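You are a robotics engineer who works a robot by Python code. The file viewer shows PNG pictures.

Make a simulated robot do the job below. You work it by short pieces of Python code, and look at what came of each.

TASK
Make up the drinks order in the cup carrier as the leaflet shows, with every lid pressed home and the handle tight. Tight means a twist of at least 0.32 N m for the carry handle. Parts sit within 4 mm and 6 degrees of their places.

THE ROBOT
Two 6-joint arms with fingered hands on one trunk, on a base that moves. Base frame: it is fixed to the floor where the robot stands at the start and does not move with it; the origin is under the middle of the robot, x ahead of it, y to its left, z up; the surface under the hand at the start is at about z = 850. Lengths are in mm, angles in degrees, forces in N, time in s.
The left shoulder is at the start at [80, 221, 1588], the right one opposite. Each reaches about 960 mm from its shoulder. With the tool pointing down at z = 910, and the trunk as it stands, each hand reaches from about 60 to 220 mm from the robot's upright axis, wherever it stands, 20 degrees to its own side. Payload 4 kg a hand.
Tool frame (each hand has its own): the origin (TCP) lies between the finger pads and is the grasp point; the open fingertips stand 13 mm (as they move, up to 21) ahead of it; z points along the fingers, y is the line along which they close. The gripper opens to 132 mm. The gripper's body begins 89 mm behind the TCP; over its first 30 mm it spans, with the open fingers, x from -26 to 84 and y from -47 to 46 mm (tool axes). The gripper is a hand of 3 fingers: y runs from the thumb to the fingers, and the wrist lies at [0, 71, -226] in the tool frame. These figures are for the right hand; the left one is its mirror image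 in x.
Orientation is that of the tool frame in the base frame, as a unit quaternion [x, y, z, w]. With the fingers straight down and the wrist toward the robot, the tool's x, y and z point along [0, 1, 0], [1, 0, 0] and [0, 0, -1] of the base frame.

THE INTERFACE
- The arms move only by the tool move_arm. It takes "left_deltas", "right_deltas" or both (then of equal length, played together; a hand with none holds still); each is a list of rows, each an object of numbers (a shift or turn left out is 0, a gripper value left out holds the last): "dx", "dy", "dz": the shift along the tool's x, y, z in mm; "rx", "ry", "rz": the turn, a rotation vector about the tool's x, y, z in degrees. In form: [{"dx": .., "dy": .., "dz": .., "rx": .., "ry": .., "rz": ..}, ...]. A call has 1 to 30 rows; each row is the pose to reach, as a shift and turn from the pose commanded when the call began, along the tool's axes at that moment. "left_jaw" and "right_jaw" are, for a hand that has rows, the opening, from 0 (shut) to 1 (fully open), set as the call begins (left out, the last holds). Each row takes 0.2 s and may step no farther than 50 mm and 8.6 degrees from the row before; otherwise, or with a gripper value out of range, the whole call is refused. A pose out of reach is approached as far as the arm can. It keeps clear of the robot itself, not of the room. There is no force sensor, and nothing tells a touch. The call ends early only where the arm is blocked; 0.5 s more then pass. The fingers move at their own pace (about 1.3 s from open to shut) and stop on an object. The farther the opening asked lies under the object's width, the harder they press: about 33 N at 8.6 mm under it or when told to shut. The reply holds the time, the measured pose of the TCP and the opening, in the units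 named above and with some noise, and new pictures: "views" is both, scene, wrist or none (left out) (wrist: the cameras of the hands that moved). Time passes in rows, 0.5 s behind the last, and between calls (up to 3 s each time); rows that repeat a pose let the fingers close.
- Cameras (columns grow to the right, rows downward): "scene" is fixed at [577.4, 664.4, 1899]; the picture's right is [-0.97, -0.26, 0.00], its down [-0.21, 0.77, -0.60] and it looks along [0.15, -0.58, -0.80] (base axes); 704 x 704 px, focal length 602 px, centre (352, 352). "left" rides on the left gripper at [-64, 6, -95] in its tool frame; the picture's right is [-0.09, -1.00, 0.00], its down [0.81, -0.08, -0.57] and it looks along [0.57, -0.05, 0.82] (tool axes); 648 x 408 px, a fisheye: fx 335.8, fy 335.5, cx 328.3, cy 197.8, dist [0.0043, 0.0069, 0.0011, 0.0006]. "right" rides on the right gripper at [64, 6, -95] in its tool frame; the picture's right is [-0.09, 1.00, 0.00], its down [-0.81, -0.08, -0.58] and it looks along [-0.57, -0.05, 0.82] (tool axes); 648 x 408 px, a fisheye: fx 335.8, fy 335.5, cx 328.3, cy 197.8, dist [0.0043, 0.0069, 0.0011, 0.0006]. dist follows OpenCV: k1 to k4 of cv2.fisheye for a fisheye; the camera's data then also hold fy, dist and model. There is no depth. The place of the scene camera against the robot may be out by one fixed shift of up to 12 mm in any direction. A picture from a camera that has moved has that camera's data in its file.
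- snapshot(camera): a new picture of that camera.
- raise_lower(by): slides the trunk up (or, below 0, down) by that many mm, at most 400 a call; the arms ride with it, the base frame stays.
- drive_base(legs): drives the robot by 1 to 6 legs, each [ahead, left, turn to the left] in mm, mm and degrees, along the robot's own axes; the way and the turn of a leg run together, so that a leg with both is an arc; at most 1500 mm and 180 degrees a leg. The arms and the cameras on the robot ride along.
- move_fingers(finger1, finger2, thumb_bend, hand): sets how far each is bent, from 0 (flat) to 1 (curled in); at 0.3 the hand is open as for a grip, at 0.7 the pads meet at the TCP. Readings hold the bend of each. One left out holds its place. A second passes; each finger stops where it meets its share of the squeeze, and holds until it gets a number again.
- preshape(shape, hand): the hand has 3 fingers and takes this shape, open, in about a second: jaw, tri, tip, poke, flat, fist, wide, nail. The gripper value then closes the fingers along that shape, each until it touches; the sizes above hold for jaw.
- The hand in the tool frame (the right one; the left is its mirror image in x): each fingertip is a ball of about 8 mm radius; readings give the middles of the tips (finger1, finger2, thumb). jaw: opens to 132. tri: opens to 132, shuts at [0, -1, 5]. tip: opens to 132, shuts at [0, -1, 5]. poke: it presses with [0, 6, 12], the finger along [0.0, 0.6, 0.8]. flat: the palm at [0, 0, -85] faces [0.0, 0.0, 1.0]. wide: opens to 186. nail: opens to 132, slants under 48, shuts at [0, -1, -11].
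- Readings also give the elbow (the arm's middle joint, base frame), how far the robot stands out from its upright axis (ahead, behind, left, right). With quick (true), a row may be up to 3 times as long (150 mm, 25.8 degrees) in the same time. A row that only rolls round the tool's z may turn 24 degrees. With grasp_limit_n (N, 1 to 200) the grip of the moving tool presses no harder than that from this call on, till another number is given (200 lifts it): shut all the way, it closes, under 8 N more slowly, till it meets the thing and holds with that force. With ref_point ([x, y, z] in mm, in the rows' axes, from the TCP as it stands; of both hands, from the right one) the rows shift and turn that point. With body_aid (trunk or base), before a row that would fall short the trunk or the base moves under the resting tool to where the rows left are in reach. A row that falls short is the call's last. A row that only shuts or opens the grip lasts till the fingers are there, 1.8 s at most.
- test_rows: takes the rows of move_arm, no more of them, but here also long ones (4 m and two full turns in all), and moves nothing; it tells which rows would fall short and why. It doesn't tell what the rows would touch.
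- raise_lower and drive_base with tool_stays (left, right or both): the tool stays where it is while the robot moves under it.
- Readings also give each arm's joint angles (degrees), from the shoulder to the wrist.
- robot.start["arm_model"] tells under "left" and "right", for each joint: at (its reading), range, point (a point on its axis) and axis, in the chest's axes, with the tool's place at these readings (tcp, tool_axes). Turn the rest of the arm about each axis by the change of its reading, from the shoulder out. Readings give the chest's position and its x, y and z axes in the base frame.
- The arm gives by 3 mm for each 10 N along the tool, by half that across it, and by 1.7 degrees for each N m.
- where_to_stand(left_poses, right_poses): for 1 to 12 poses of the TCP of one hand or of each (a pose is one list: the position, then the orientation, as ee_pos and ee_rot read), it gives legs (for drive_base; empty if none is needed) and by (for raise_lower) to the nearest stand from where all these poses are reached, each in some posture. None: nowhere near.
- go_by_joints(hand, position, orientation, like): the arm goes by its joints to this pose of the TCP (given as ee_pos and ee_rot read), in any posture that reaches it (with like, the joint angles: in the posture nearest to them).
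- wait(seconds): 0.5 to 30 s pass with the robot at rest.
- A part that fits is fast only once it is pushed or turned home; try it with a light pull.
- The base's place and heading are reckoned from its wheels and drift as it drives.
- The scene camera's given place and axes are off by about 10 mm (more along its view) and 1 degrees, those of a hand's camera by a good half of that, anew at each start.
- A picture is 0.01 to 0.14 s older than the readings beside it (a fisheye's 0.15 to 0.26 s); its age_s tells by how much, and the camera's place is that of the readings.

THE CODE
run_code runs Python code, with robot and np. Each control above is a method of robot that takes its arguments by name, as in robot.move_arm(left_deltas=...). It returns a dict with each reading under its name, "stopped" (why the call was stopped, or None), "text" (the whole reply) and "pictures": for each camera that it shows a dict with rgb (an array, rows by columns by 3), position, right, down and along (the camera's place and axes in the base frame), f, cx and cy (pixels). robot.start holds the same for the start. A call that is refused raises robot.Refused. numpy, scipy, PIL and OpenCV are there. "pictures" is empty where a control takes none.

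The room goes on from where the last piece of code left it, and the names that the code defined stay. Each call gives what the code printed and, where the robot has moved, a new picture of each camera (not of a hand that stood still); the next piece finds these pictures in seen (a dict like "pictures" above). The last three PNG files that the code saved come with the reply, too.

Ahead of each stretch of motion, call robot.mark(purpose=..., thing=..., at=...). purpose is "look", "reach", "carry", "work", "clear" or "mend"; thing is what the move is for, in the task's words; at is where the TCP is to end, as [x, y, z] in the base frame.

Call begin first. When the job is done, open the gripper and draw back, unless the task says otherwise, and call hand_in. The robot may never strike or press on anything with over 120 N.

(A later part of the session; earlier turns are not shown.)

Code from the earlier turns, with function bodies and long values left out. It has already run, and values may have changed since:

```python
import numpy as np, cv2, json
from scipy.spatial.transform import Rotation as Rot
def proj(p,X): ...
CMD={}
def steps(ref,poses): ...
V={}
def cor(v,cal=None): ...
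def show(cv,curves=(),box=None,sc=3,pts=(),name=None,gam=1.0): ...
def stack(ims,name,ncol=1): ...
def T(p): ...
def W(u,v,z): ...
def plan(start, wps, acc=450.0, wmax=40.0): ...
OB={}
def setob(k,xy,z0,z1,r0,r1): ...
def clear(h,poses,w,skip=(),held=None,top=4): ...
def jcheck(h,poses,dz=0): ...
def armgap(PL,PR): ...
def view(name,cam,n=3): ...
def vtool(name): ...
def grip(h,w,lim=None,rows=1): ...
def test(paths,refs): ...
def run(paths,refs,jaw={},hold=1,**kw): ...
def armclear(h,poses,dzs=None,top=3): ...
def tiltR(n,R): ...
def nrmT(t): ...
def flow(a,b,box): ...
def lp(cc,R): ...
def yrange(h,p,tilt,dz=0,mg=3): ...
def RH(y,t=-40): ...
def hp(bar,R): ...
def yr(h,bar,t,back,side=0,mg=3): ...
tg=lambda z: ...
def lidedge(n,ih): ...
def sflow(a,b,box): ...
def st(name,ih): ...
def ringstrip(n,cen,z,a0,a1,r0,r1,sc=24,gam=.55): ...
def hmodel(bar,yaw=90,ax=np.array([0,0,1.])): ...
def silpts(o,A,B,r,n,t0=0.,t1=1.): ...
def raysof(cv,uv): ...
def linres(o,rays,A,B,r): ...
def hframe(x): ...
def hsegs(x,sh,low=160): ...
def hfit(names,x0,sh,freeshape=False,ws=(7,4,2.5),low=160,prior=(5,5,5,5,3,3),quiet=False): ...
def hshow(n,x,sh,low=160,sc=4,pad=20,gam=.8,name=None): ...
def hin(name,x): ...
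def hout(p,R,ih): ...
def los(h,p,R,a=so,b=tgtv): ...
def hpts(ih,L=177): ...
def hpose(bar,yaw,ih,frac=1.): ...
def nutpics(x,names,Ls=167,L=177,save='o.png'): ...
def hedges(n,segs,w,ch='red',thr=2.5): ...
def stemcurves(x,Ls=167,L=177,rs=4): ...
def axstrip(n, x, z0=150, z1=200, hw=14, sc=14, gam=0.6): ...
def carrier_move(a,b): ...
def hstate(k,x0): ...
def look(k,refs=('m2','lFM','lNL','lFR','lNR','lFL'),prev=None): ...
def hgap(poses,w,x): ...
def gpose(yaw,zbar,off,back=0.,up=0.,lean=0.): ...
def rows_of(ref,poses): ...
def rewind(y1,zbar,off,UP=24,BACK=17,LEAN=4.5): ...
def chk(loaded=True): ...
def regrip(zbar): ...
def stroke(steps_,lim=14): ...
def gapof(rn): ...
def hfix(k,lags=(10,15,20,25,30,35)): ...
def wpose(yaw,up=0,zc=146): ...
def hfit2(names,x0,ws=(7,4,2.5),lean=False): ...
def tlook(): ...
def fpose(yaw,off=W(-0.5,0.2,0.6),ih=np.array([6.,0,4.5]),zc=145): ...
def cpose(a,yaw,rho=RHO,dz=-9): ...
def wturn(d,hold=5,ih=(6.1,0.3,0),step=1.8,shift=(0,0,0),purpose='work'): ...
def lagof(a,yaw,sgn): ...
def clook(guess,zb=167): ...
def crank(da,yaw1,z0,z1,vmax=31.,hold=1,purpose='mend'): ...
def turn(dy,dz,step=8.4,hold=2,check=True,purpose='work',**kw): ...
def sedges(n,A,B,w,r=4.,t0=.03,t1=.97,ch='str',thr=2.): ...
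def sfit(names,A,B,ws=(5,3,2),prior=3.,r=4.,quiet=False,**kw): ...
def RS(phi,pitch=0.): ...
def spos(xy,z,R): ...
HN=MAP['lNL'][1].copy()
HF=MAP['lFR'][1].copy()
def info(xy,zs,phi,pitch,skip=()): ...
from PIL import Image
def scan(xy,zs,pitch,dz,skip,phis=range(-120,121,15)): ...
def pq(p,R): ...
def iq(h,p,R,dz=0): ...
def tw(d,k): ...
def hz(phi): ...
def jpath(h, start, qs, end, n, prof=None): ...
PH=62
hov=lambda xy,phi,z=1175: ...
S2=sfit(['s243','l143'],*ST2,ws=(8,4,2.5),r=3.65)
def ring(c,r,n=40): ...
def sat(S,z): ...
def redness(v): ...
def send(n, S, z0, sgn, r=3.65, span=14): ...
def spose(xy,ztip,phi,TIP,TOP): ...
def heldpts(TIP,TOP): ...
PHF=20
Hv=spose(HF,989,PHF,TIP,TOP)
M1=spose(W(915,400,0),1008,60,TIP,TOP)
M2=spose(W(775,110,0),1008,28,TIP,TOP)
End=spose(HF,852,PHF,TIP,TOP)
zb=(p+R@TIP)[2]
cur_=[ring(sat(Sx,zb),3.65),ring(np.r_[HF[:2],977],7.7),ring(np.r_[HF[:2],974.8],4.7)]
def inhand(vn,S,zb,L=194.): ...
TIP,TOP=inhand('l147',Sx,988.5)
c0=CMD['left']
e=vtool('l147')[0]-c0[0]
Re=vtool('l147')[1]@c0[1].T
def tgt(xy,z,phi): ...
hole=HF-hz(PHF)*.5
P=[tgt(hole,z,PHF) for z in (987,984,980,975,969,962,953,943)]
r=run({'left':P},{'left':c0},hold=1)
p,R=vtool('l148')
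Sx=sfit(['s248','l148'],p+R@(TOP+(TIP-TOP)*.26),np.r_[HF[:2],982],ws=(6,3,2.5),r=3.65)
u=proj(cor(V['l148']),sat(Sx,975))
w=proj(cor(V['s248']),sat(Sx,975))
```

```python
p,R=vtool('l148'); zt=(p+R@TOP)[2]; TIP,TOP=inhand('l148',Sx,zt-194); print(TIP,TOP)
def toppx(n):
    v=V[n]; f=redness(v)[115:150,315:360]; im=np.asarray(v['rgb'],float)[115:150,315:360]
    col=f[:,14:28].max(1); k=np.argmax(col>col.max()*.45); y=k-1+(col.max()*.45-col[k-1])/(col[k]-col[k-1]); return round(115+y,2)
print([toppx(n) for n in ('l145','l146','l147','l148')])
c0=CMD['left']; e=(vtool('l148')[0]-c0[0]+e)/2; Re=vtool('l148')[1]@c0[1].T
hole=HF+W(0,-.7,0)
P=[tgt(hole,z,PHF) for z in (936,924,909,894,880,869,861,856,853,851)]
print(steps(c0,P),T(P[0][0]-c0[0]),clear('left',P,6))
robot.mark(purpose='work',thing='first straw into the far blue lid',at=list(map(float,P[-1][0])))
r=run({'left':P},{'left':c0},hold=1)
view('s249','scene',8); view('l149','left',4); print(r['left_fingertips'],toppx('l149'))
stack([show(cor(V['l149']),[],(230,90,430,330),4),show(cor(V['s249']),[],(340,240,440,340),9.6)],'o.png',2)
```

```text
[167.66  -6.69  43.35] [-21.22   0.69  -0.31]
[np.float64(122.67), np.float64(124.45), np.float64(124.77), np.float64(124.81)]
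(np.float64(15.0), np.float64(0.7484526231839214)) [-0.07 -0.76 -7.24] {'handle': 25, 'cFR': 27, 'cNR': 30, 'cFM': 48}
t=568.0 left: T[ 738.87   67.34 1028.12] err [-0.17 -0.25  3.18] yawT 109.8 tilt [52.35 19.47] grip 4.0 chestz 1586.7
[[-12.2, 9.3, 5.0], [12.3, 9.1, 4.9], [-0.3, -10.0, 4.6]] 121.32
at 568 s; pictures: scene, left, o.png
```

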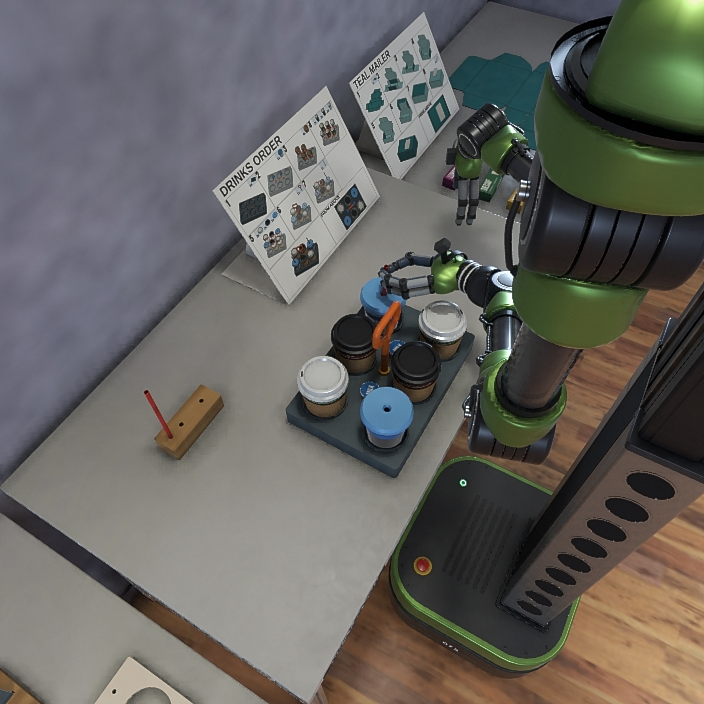

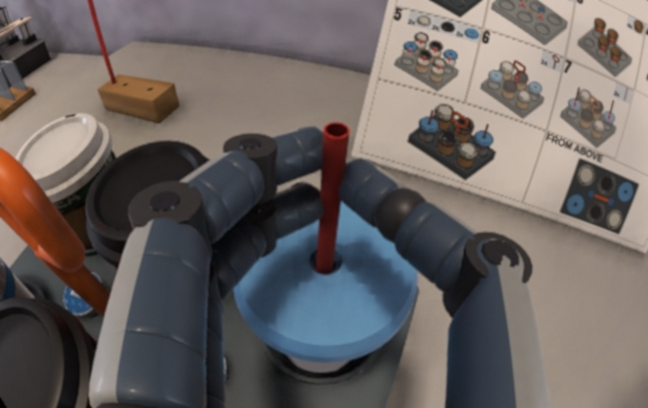

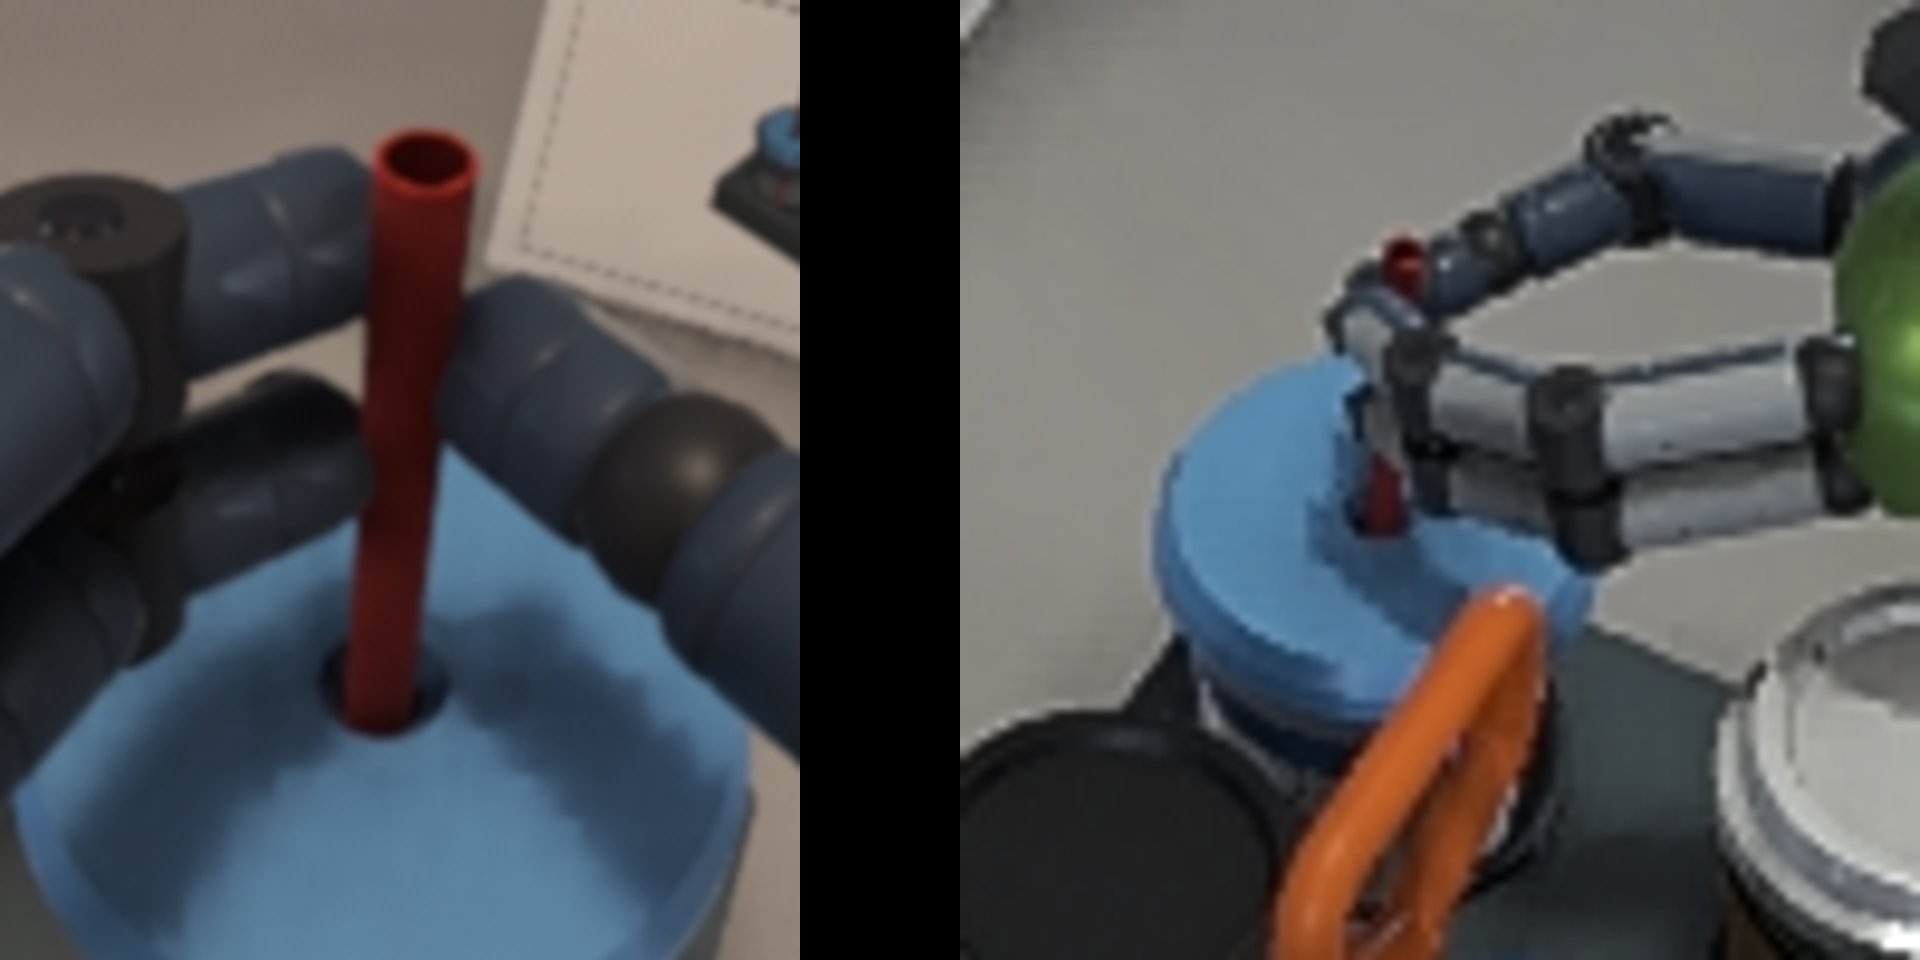

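```python
c0=CMD['left']; up=(c0[0]+[0,0,3.6],c0[1])
top=(up[0]+[0,0,62]-hz(PHF)*4,up[1])
P=[up,up]+plan(up,[(top[0],top[1],130)])
setob('SF',HF+W(0,-.5,0),970,1051,4,4)
print(clear('left',P[1:],30,skip=('T1',)))
robot.mark(purpose='clear',thing='first straw',at=list(map(float,top[0])))
r=run({'left':P},{'left':c0},jaw={'left':30},hold=1)
view('s250','scene',8); view('l150','left',4); print(r['left_fingertips'])
SF=sfit(['s250','l150'],np.r_[HF[:2],1044],np.r_[HF[:2],982],ws=(7,4,2.5),r=3.65)
print('at lid',T(sat(SF,972)-HF),'lean',np.degrees(T(SF[0]-SF[1])[:2]/np.linalg.norm(SF[0]-SF[1])))
cur_=[ring(sat(SF,1050),3.65),ring(np.r_[HF[:2],974.8],7.7)]
stack([show(cor(V['l150']),cur_,(230,170,430,400),4),show(cor(V['s250']),cur_,(340,240,440,340),9.6)],'o.png',2)
```

```text
{'SF': 10, 'handle': 25, 'cFR': 31, 'cNR': 33}
t=569.6 left: T[ 736.18   66.6  1090.39] err [ 0.89  0.37 -0.15] yawT 109.7 tilt [52.32 19.38] grip 30.2 chestz 1587.2
[[-11.6, 22.9, 5.1], [11.8, 23.0, 4.6], [0.9, -24.1, 4.0]]
top [ 743.46   68.58 1044.  ] bottom [744.51  68.91 982.  ] bias [-0.01  0.37] [('s250', 8), ('s250', 8), ('l150', 19), ('l150', 19)] rms 0.17
at lid [1.32 0.44 8.8 ] lean [-0.97 -0.3 ]
at 570 s; pictures: scene, left, o.png
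```

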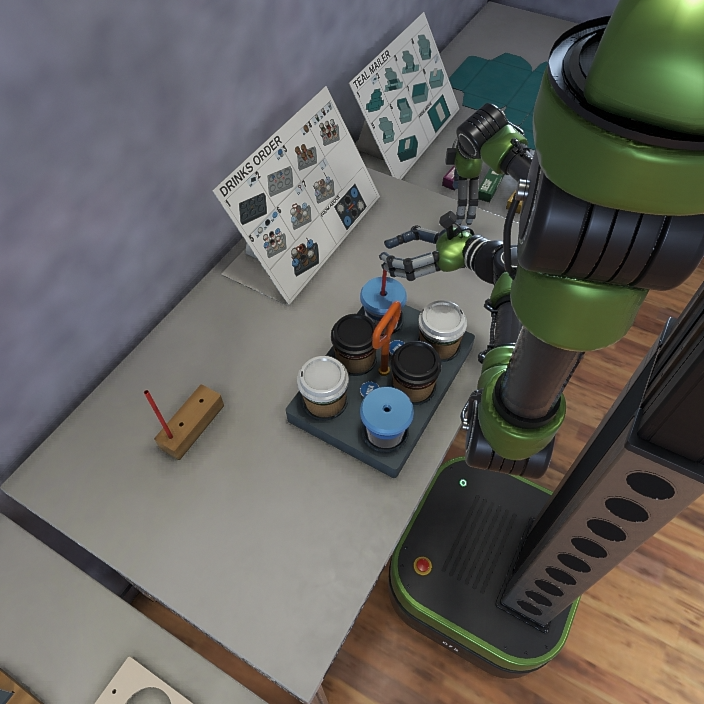

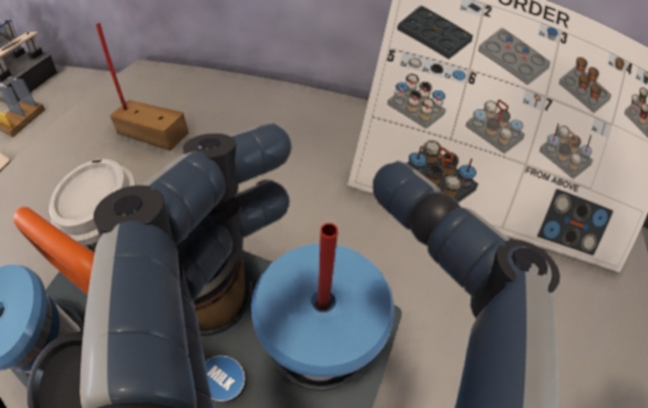

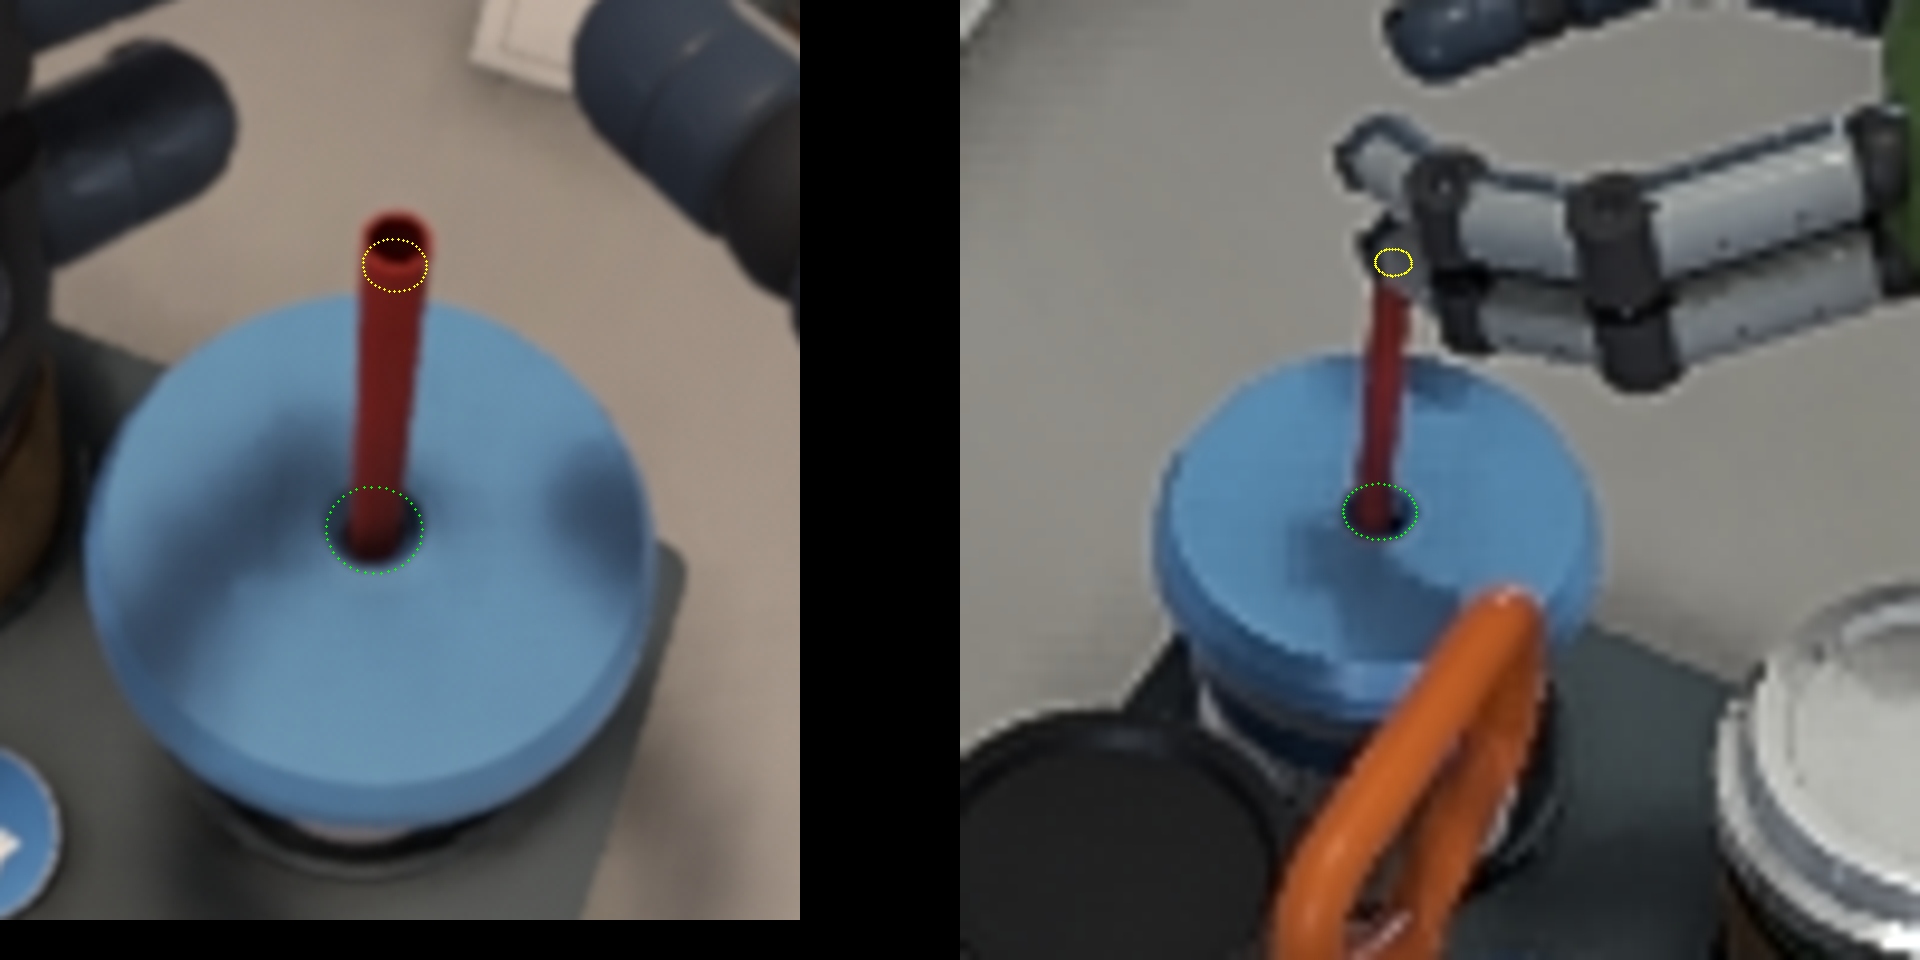

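```python
stack([show(cor(V['l149']),[],(400,90,510,190),9,gam=.8),show(cor(V['l149']),[],(545,70,648,170),9,gam=.8)],'o.png',2)
OB.pop('T1',None); setob('SF',HF+W(.5,0,0),970,1054,4,4)
c0=CMD['left']; RG=RS(PH,10); G2=spos(sat(S2,1026),1026,RG); PRE=(G2-hz(PH)*30+[0,0,3],RG)
P=plan(c0,[(W(775,140,1122),RS(27,10),200,50),(W(890,370,1112),RS(55,10),220,50),(PRE[0]-hz(PH)*15+[0,0,8],RG,160,12),(PRE[0],RG,90)])
print(len(P),steps(c0,P),clear('left',[c0]+P,28),armclear('left',P),jcheck('left',P),armgap(P,[CMD['right']]),test({'left':P},{'left':c0}))
print([int(iq('left',*x)[5]) for x in P]); print([clear('left',[x,x],28,top=1) for x in P])
```

```text
15 (np.float64(41.26198966349438), np.float64(4.489492121755928)) {'handle': 14, 'T2': 24, 'SF': 24, 'cFL': 29} {'handle': 27, 'cFL': 41, 'cFM': 76} margin 35 maxstep 6 elbow z 1211 q [-11.   4.   0.  67.  74.  33.  30.] 57 ok
[51, 50, 49, 48, 47, 46, 44, 43, 41, 39, 37, 35, 34, 33, 32]
[{'handle': 27}, {'handle': 22}, {'handle': 30}, {'handle': 40}, {'handle': 29}, {'handle': 26}, {'handle': 26}, {'handle': 25}, {'handle': 24}, {'handle': 17}, {'handle': 16}, {'handle': 24}, {'handle': 40}, {'T2': 29}, {'T2': 24}]
at 570 s; pictures: scene, o.png
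```

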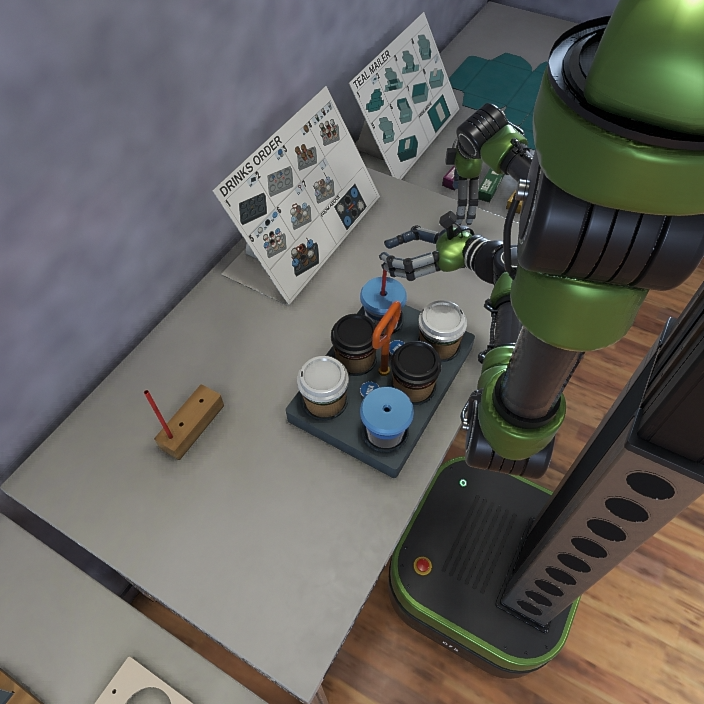

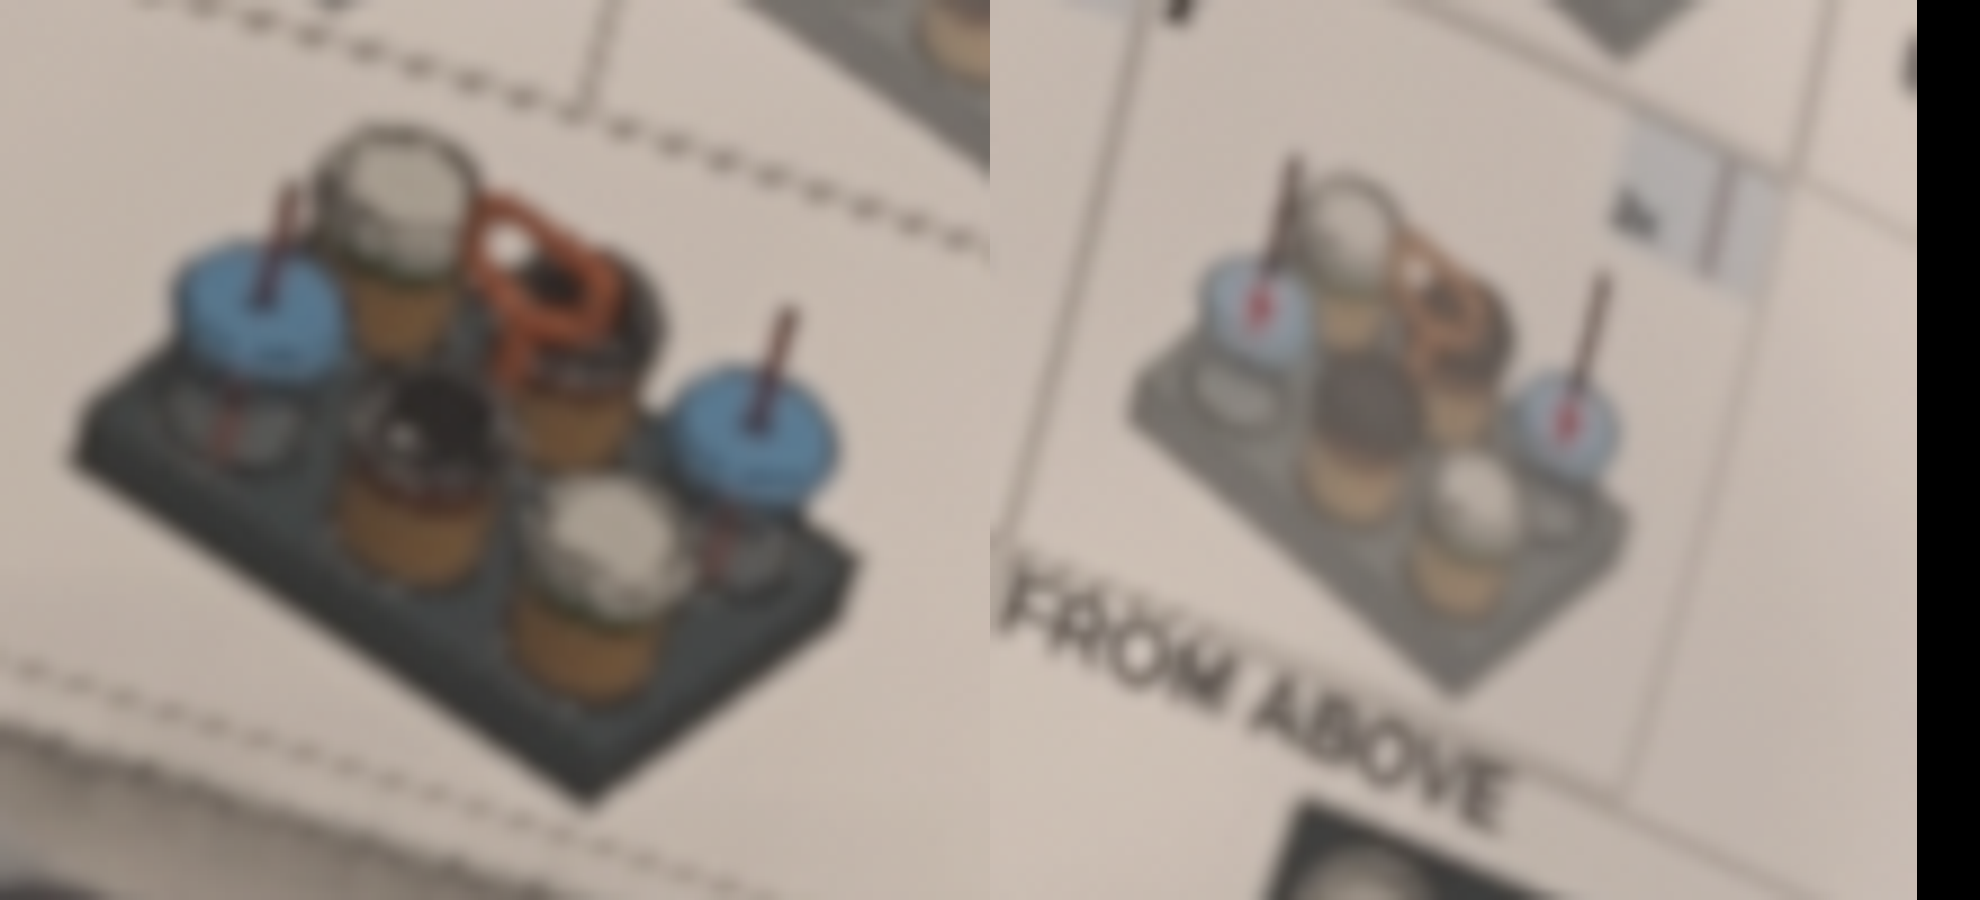

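```python
G2=spos(sat(S2,1026),1026,RG)+W(.1,.2,0)
P=plan(c0,[(W(770,130,1130),RS(26,10),200,40),(W(895,385,1124),RS(56,10),220,45),(G2-hz(PH)*32+[0,0,6],RG,170,14),(G2,RG,70)])
print(len(P),steps(c0,P),clear('left',[c0]+P,28),armclear('left',P),jcheck('left',P))
robot.mark(purpose='reach',thing='second straw',at=list(map(float,G2)))
r=run({'left':P},{'left':c0},jaw={'left':30},hold=2)
view('s251','scene',8); view('l151','left',4)
S2b=sfit(['s251','l151'],S2[0]-[0,0,45],S2[1],ws=(6,3,2.5),r=3.65)
p,R=vtool('l151'); print('in tool',R.T@(sat(S2b,1026)-p),R.T@(sat(S2,1026)-p),r['left_fingertips'])
cur_=[ring(sat(SF,z),3.65) for z in (1050,)]
stack([show(cor(V['l151']),[],(230,90,430,350),3.6),show(cor(V['s251']),cur_,(355,255,415,315),15)],'o.png',2)
```

```text
16 (np.float64(42.95178667299944), np.float64(4.536317000906032)) {'T2': 9, 'SF': 24, 'handle': 25, 'cFL': 28} {'cFL': 39, 'handle': 40, 'slFL': 77} margin 35 maxstep 8 elbow z 1211 q [-6.  6.  0. 64. 69. 29. 34.]
t=573.8 left: T[ 948.08  506.72 1026.44] err [-0.5   0.53 -0.34] yawT 152.1 tilt [26.37 49.94] grip 30.3 chestz 1586.3
top [ 952.9   508.86 1005.  ] bottom [952.63 508.9  892.  ] bias [-0.02  0.13] [('s251', 8), ('s251', 8), ('l151', 41), ('l151', 41)] rms 0.22
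in tool [-0.28 -3.31  4.18] [-0.24 -1.3   3.99] [[-11.6, 22.9, 5.1], [11.8, 23.0, 4.6], [0.9, -24.1, 4.0]]
at 574 s; pictures: scene, left, o.png
```

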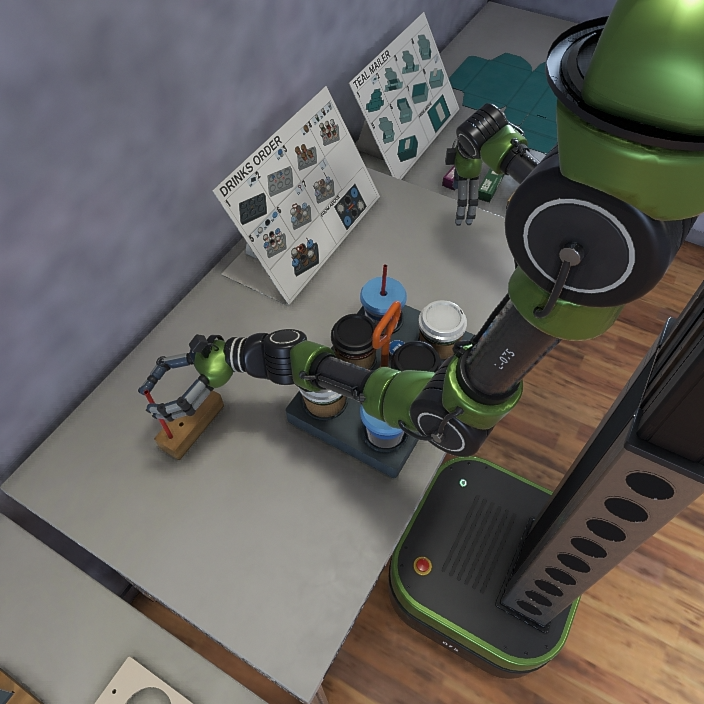

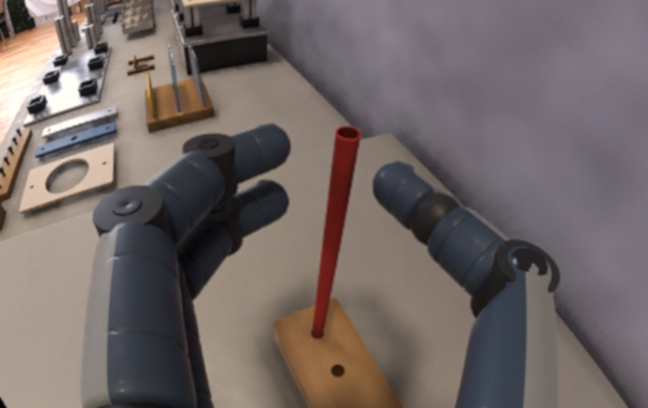

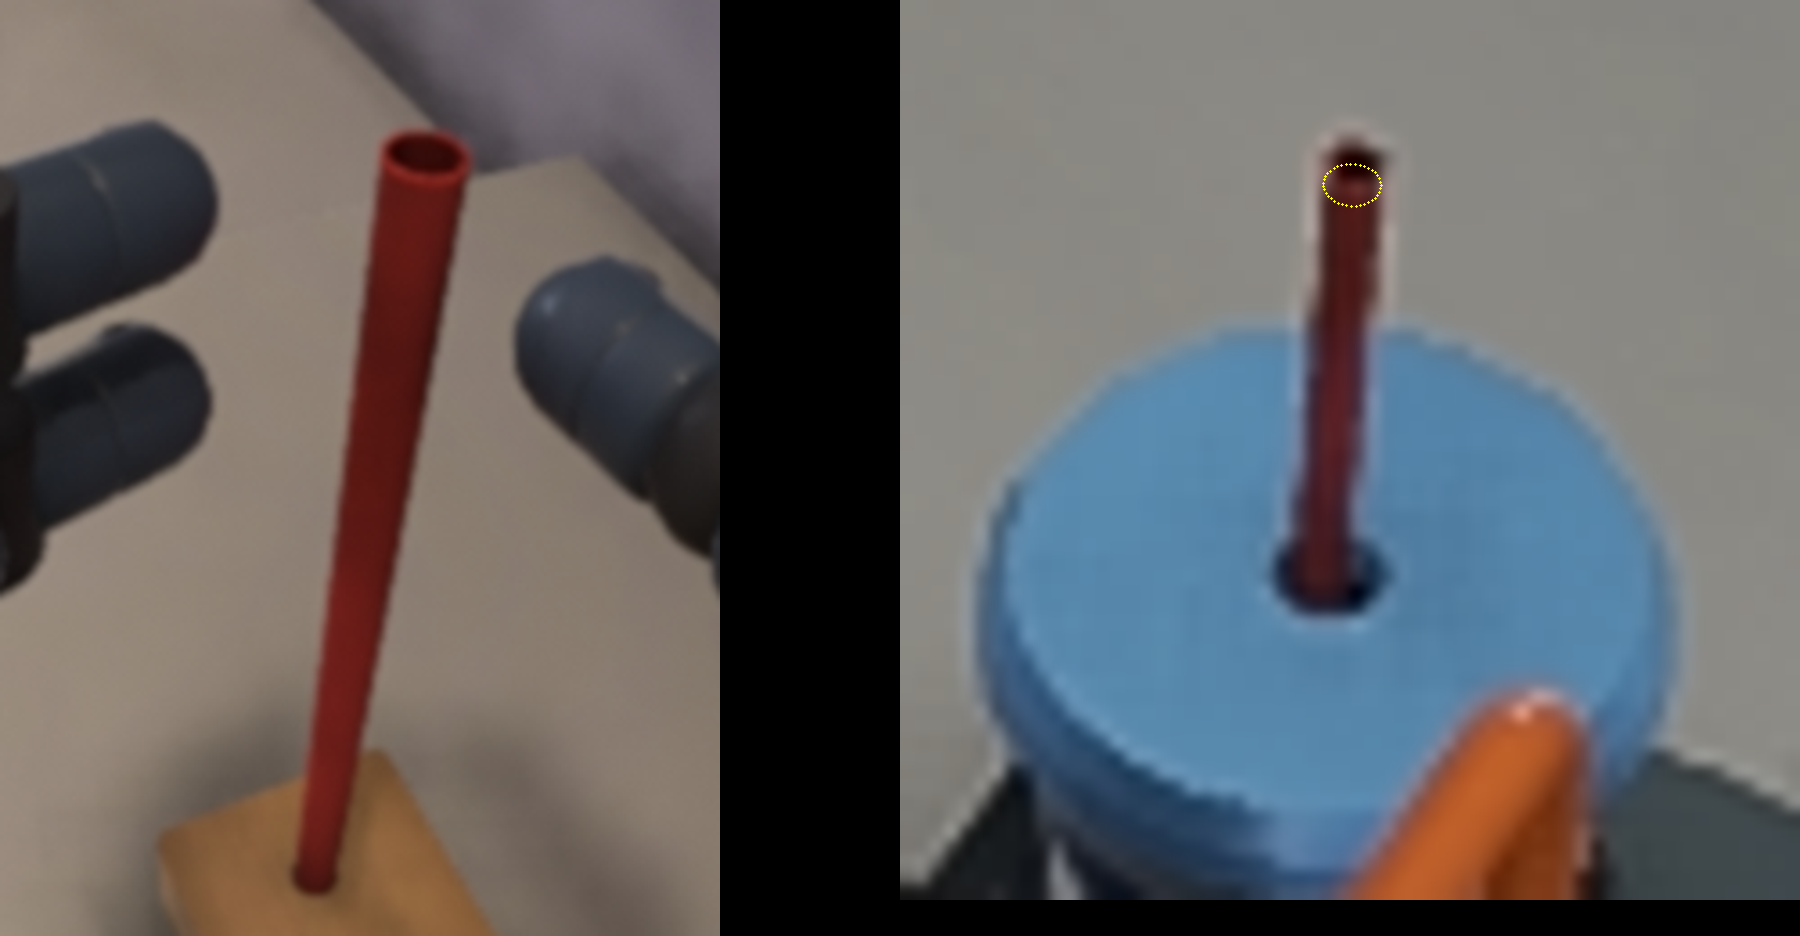

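```python
c0=CMD['left']; d=c0[1]@np.array([0,-2.9,0]); 
r=run({'left':[(c0[0]+d*.6,c0[1]),(c0[0]+d,c0[1])]},{'left':c0},hold=0)
r=grip('left',0,lim=8)
view('s252','scene',8); view('l152','left',4)
S2c=sfit(['s252','l152'],S2b[0],S2b[1],ws=(6,3,2.5),r=3.65)
p,R=vtool('l152'); print('in tool',R.T@(sat(S2c,1026)-p),R.T@(S2c[1]-p),toppx('l152'))
```

```text
t=574.5 left: T[ 950.9   504.9  1028.08] err [-0.24  0.07  1.3 ] yawT 152.1 tilt [26.36 49.96] grip 30.3 chestz 1586.3
t 576.5 grip 4.5 tips [[-11.7, 7.2, 5.0], [11.6, 8.6, 4.9], [-0.1, -12.1, 4.0]] pos [ 950.49  504.19 1028.4 ] None
top [ 953.29  508.32 1005.  ] bottom [952.25 509.35 892.  ] bias [-0.01  0.09] [('s252', 11), ('s252', 11), ('l152', 40), ('l152', 38)] rms 0.24
in tool [ 1.18 -1.03  4.42] [133.19  -0.07  27.43] 124.32
at 577 s; pictures: scene, left
```

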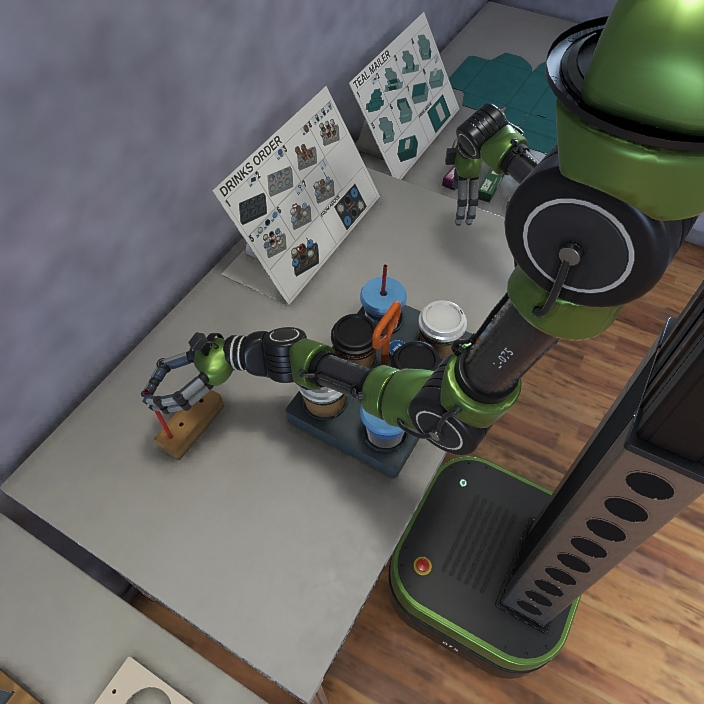

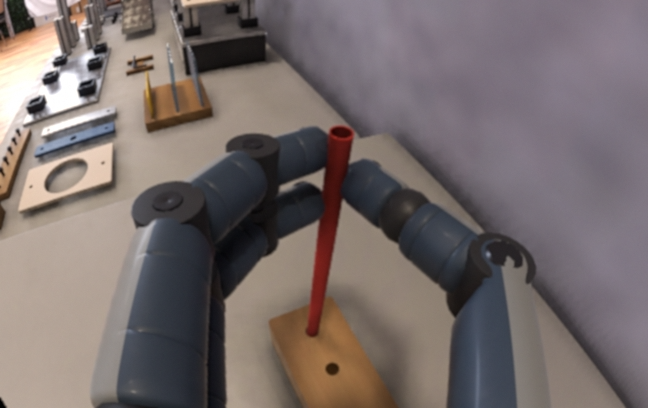

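```python
TIP=np.array([168.5,-1.5,41.]); TOP=np.array([-20.5,-1.,.5]); PHN=48
c0=CMD['left']; Hv=spose(HN,990,PHN,TIP,TOP); M1=spose(W(905,480,0),1006,62,TIP,TOP); M2=spose(W(650,325,0),1008,50,TIP,TOP)
P=plan(c0,[(c0[0]+[0,0,38],c0[1],50,5),(c0[0]+[0,0,118],c0[1],150,40),(M1[0],M1[1],200,25),(M2[0],M2[1],200,25),(Hv[0],Hv[1],100)])
End=spose(HN,853,PHN,TIP,TOP)
print(len(P),steps(c0,P),clear('left',P[5:],6,skip=('T2',),held=heldpts(TIP,TOP)),armclear('left',P),jcheck('left',P),armgap(P+[End],[CMD['right']]))
print([int(iq('left',*x)[5]) for x in P]); print([int(iq('left',*x)[0]) for x in P])
t=test({'left':P+[End]},{'left':c0}); print(t,clear('left',[Hv,End],30),armclear('left',[End]))
if t=='ok' and len(P)<=28:
    robot.mark(purpose='carry',thing='second straw',at=list(map(float,End[0])))
    r=run({'left':P},{'left':c0},hold=2,check=False)
    view('s253','scene',8); view('l153','left',4); print(r['left_fingertips'],r['left_joint angles'],toppx('l153'))
    Image.fromarray(V['l153']['rgb']).resize((1296,816),Image.LANCZOS).save('left.png')
```

```text
19 (np.float64(38.028923756358544), np.float64(1.5350093740933917)) {'cNL': 12, 'cFL': 33, 'block': 52, 'slFL': 67} {'cFL': 45, 'slFL': 83, 'handle': 93} margin 18 maxstep 12 elbow z 1210 q [-89. -28.   0. 120.  99.  96.   7.] 116
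[29, 28, 28, 27, 27, 27, 30, 35, 39, 41, 45, 49, 56, 63, 73, 82, 89, 94, 95]
[-6, -6, -6, -6, -6, -6, -7, -10, -14, -19, -25, -32, -40, -50, -61, -73, -81, -86, -88]
ok {'cNL': 28, 'handle': 36, 'cNM': 40, 'stem': 61} {'cNM': 69, 'slNM': 101, 'cNL': 102}
t=580.8 left: T[ 606.32  298.03 1163.18] err [-0.6   0.12 -0.17] yawT 138.2 tilt [37.37 41.82] grip 4.5 chestz 1586.3
[[-11.7, 7.2, 5.0], [11.6, 8.6, 4.9], [-0.2, -10.8, 2.8]] [-89.5, -27.5, 0.0, 119.5, 98.9, 96.8, 6.6] 126.83
at 581 s; pictures: scene, left, left.png
```

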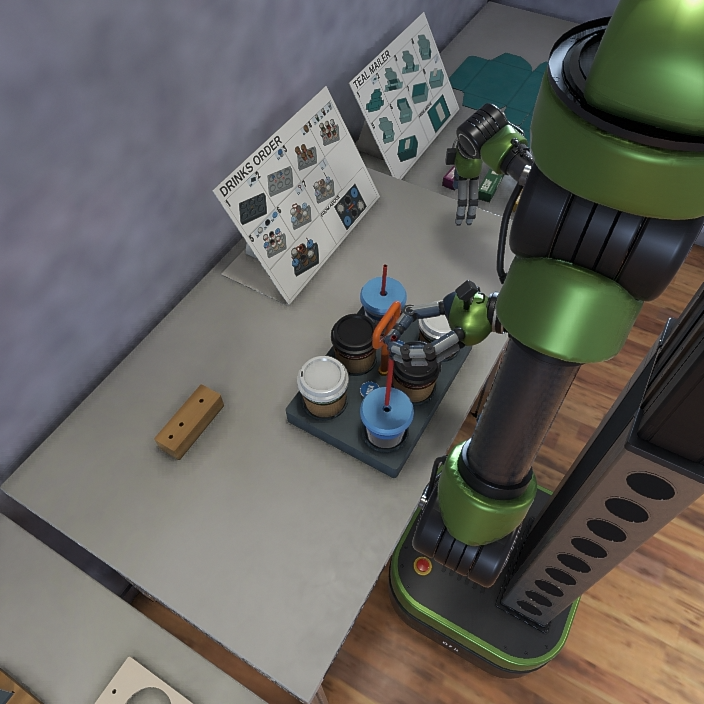

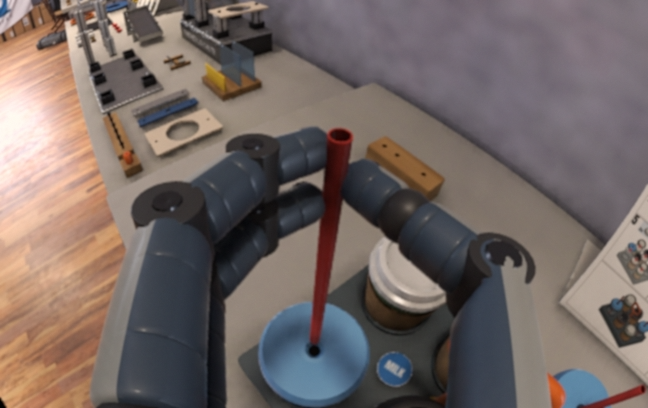

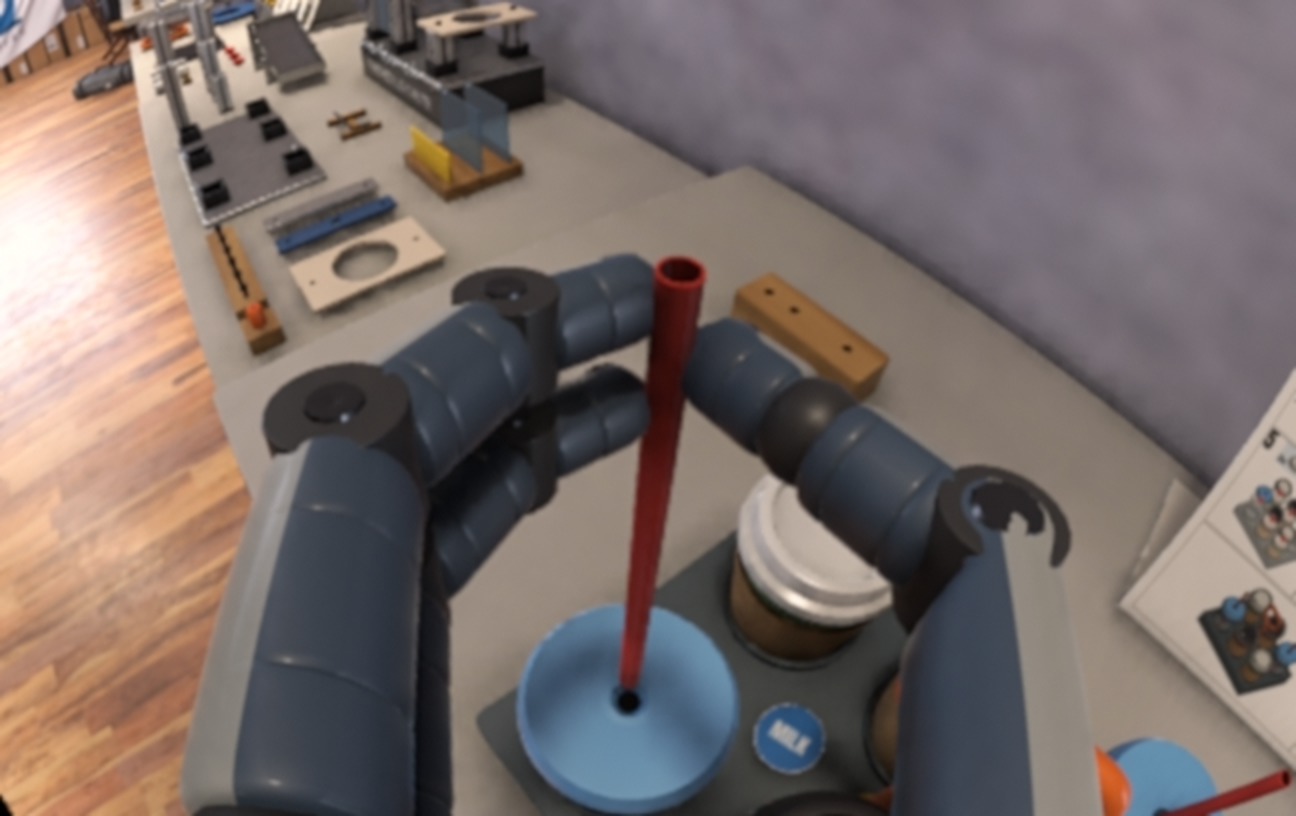

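```python
p,R=vtool('l153')
Sx=sfit(['s253','l153'],p+R@(TOP+(TIP-TOP)*.30),p+R@(TOP+(TIP-TOP)*.96),ws=(6,3,2.5),r=3.65)
zb=(p+R@TIP)[2]; print('pred tip',T(p+R@TIP),'fit tip',T(sat(Sx,zb)),'z',send('s253',Sx,zb,-1),send('l153',Sx,zb,-1,span=25),'hole',T(HN),'lean',np.degrees(T(Sx[0]-Sx[1])[:2]/np.linalg.norm(Sx[0]-Sx[1])))
cur_=[ring(sat(Sx,zb),3.65),ring(np.r_[HN[:2],974.1],7.7),ring(np.r_[HN[:2],969],4.7),ring(np.r_[HN[:2],974.1],42,120)]
u=proj(cor(V['l153']),sat(Sx,zb)); w=proj(cor(V['s253']),sat(Sx,zb))
stack([show(cor(V['l153']),cur_,(u[0]-62,u[1]-55,u[0]+62,u[1]+65),8),show(cor(V['s253']),cur_,(w[0]-40,w[1]-45,w[0]+40,w[1]+35),12)],'o.png',2)
```

```text
top [ 610.5   300.57 1125.15] bottom [612.33 300.49 997.58] bias [0.13 0.35] [('s253', 15), ('s253', 15), ('l153', 35), ('l153', 35)] rms 0.16
pred tip [610.78 301.53 989.85] fit tip [612.44 300.48 989.85] z 991.7325623607876 983.202730990494 hole [610.9  300.76 962.53] lean [-0.82  0.04]
at 581 s; pictures: o.png
```

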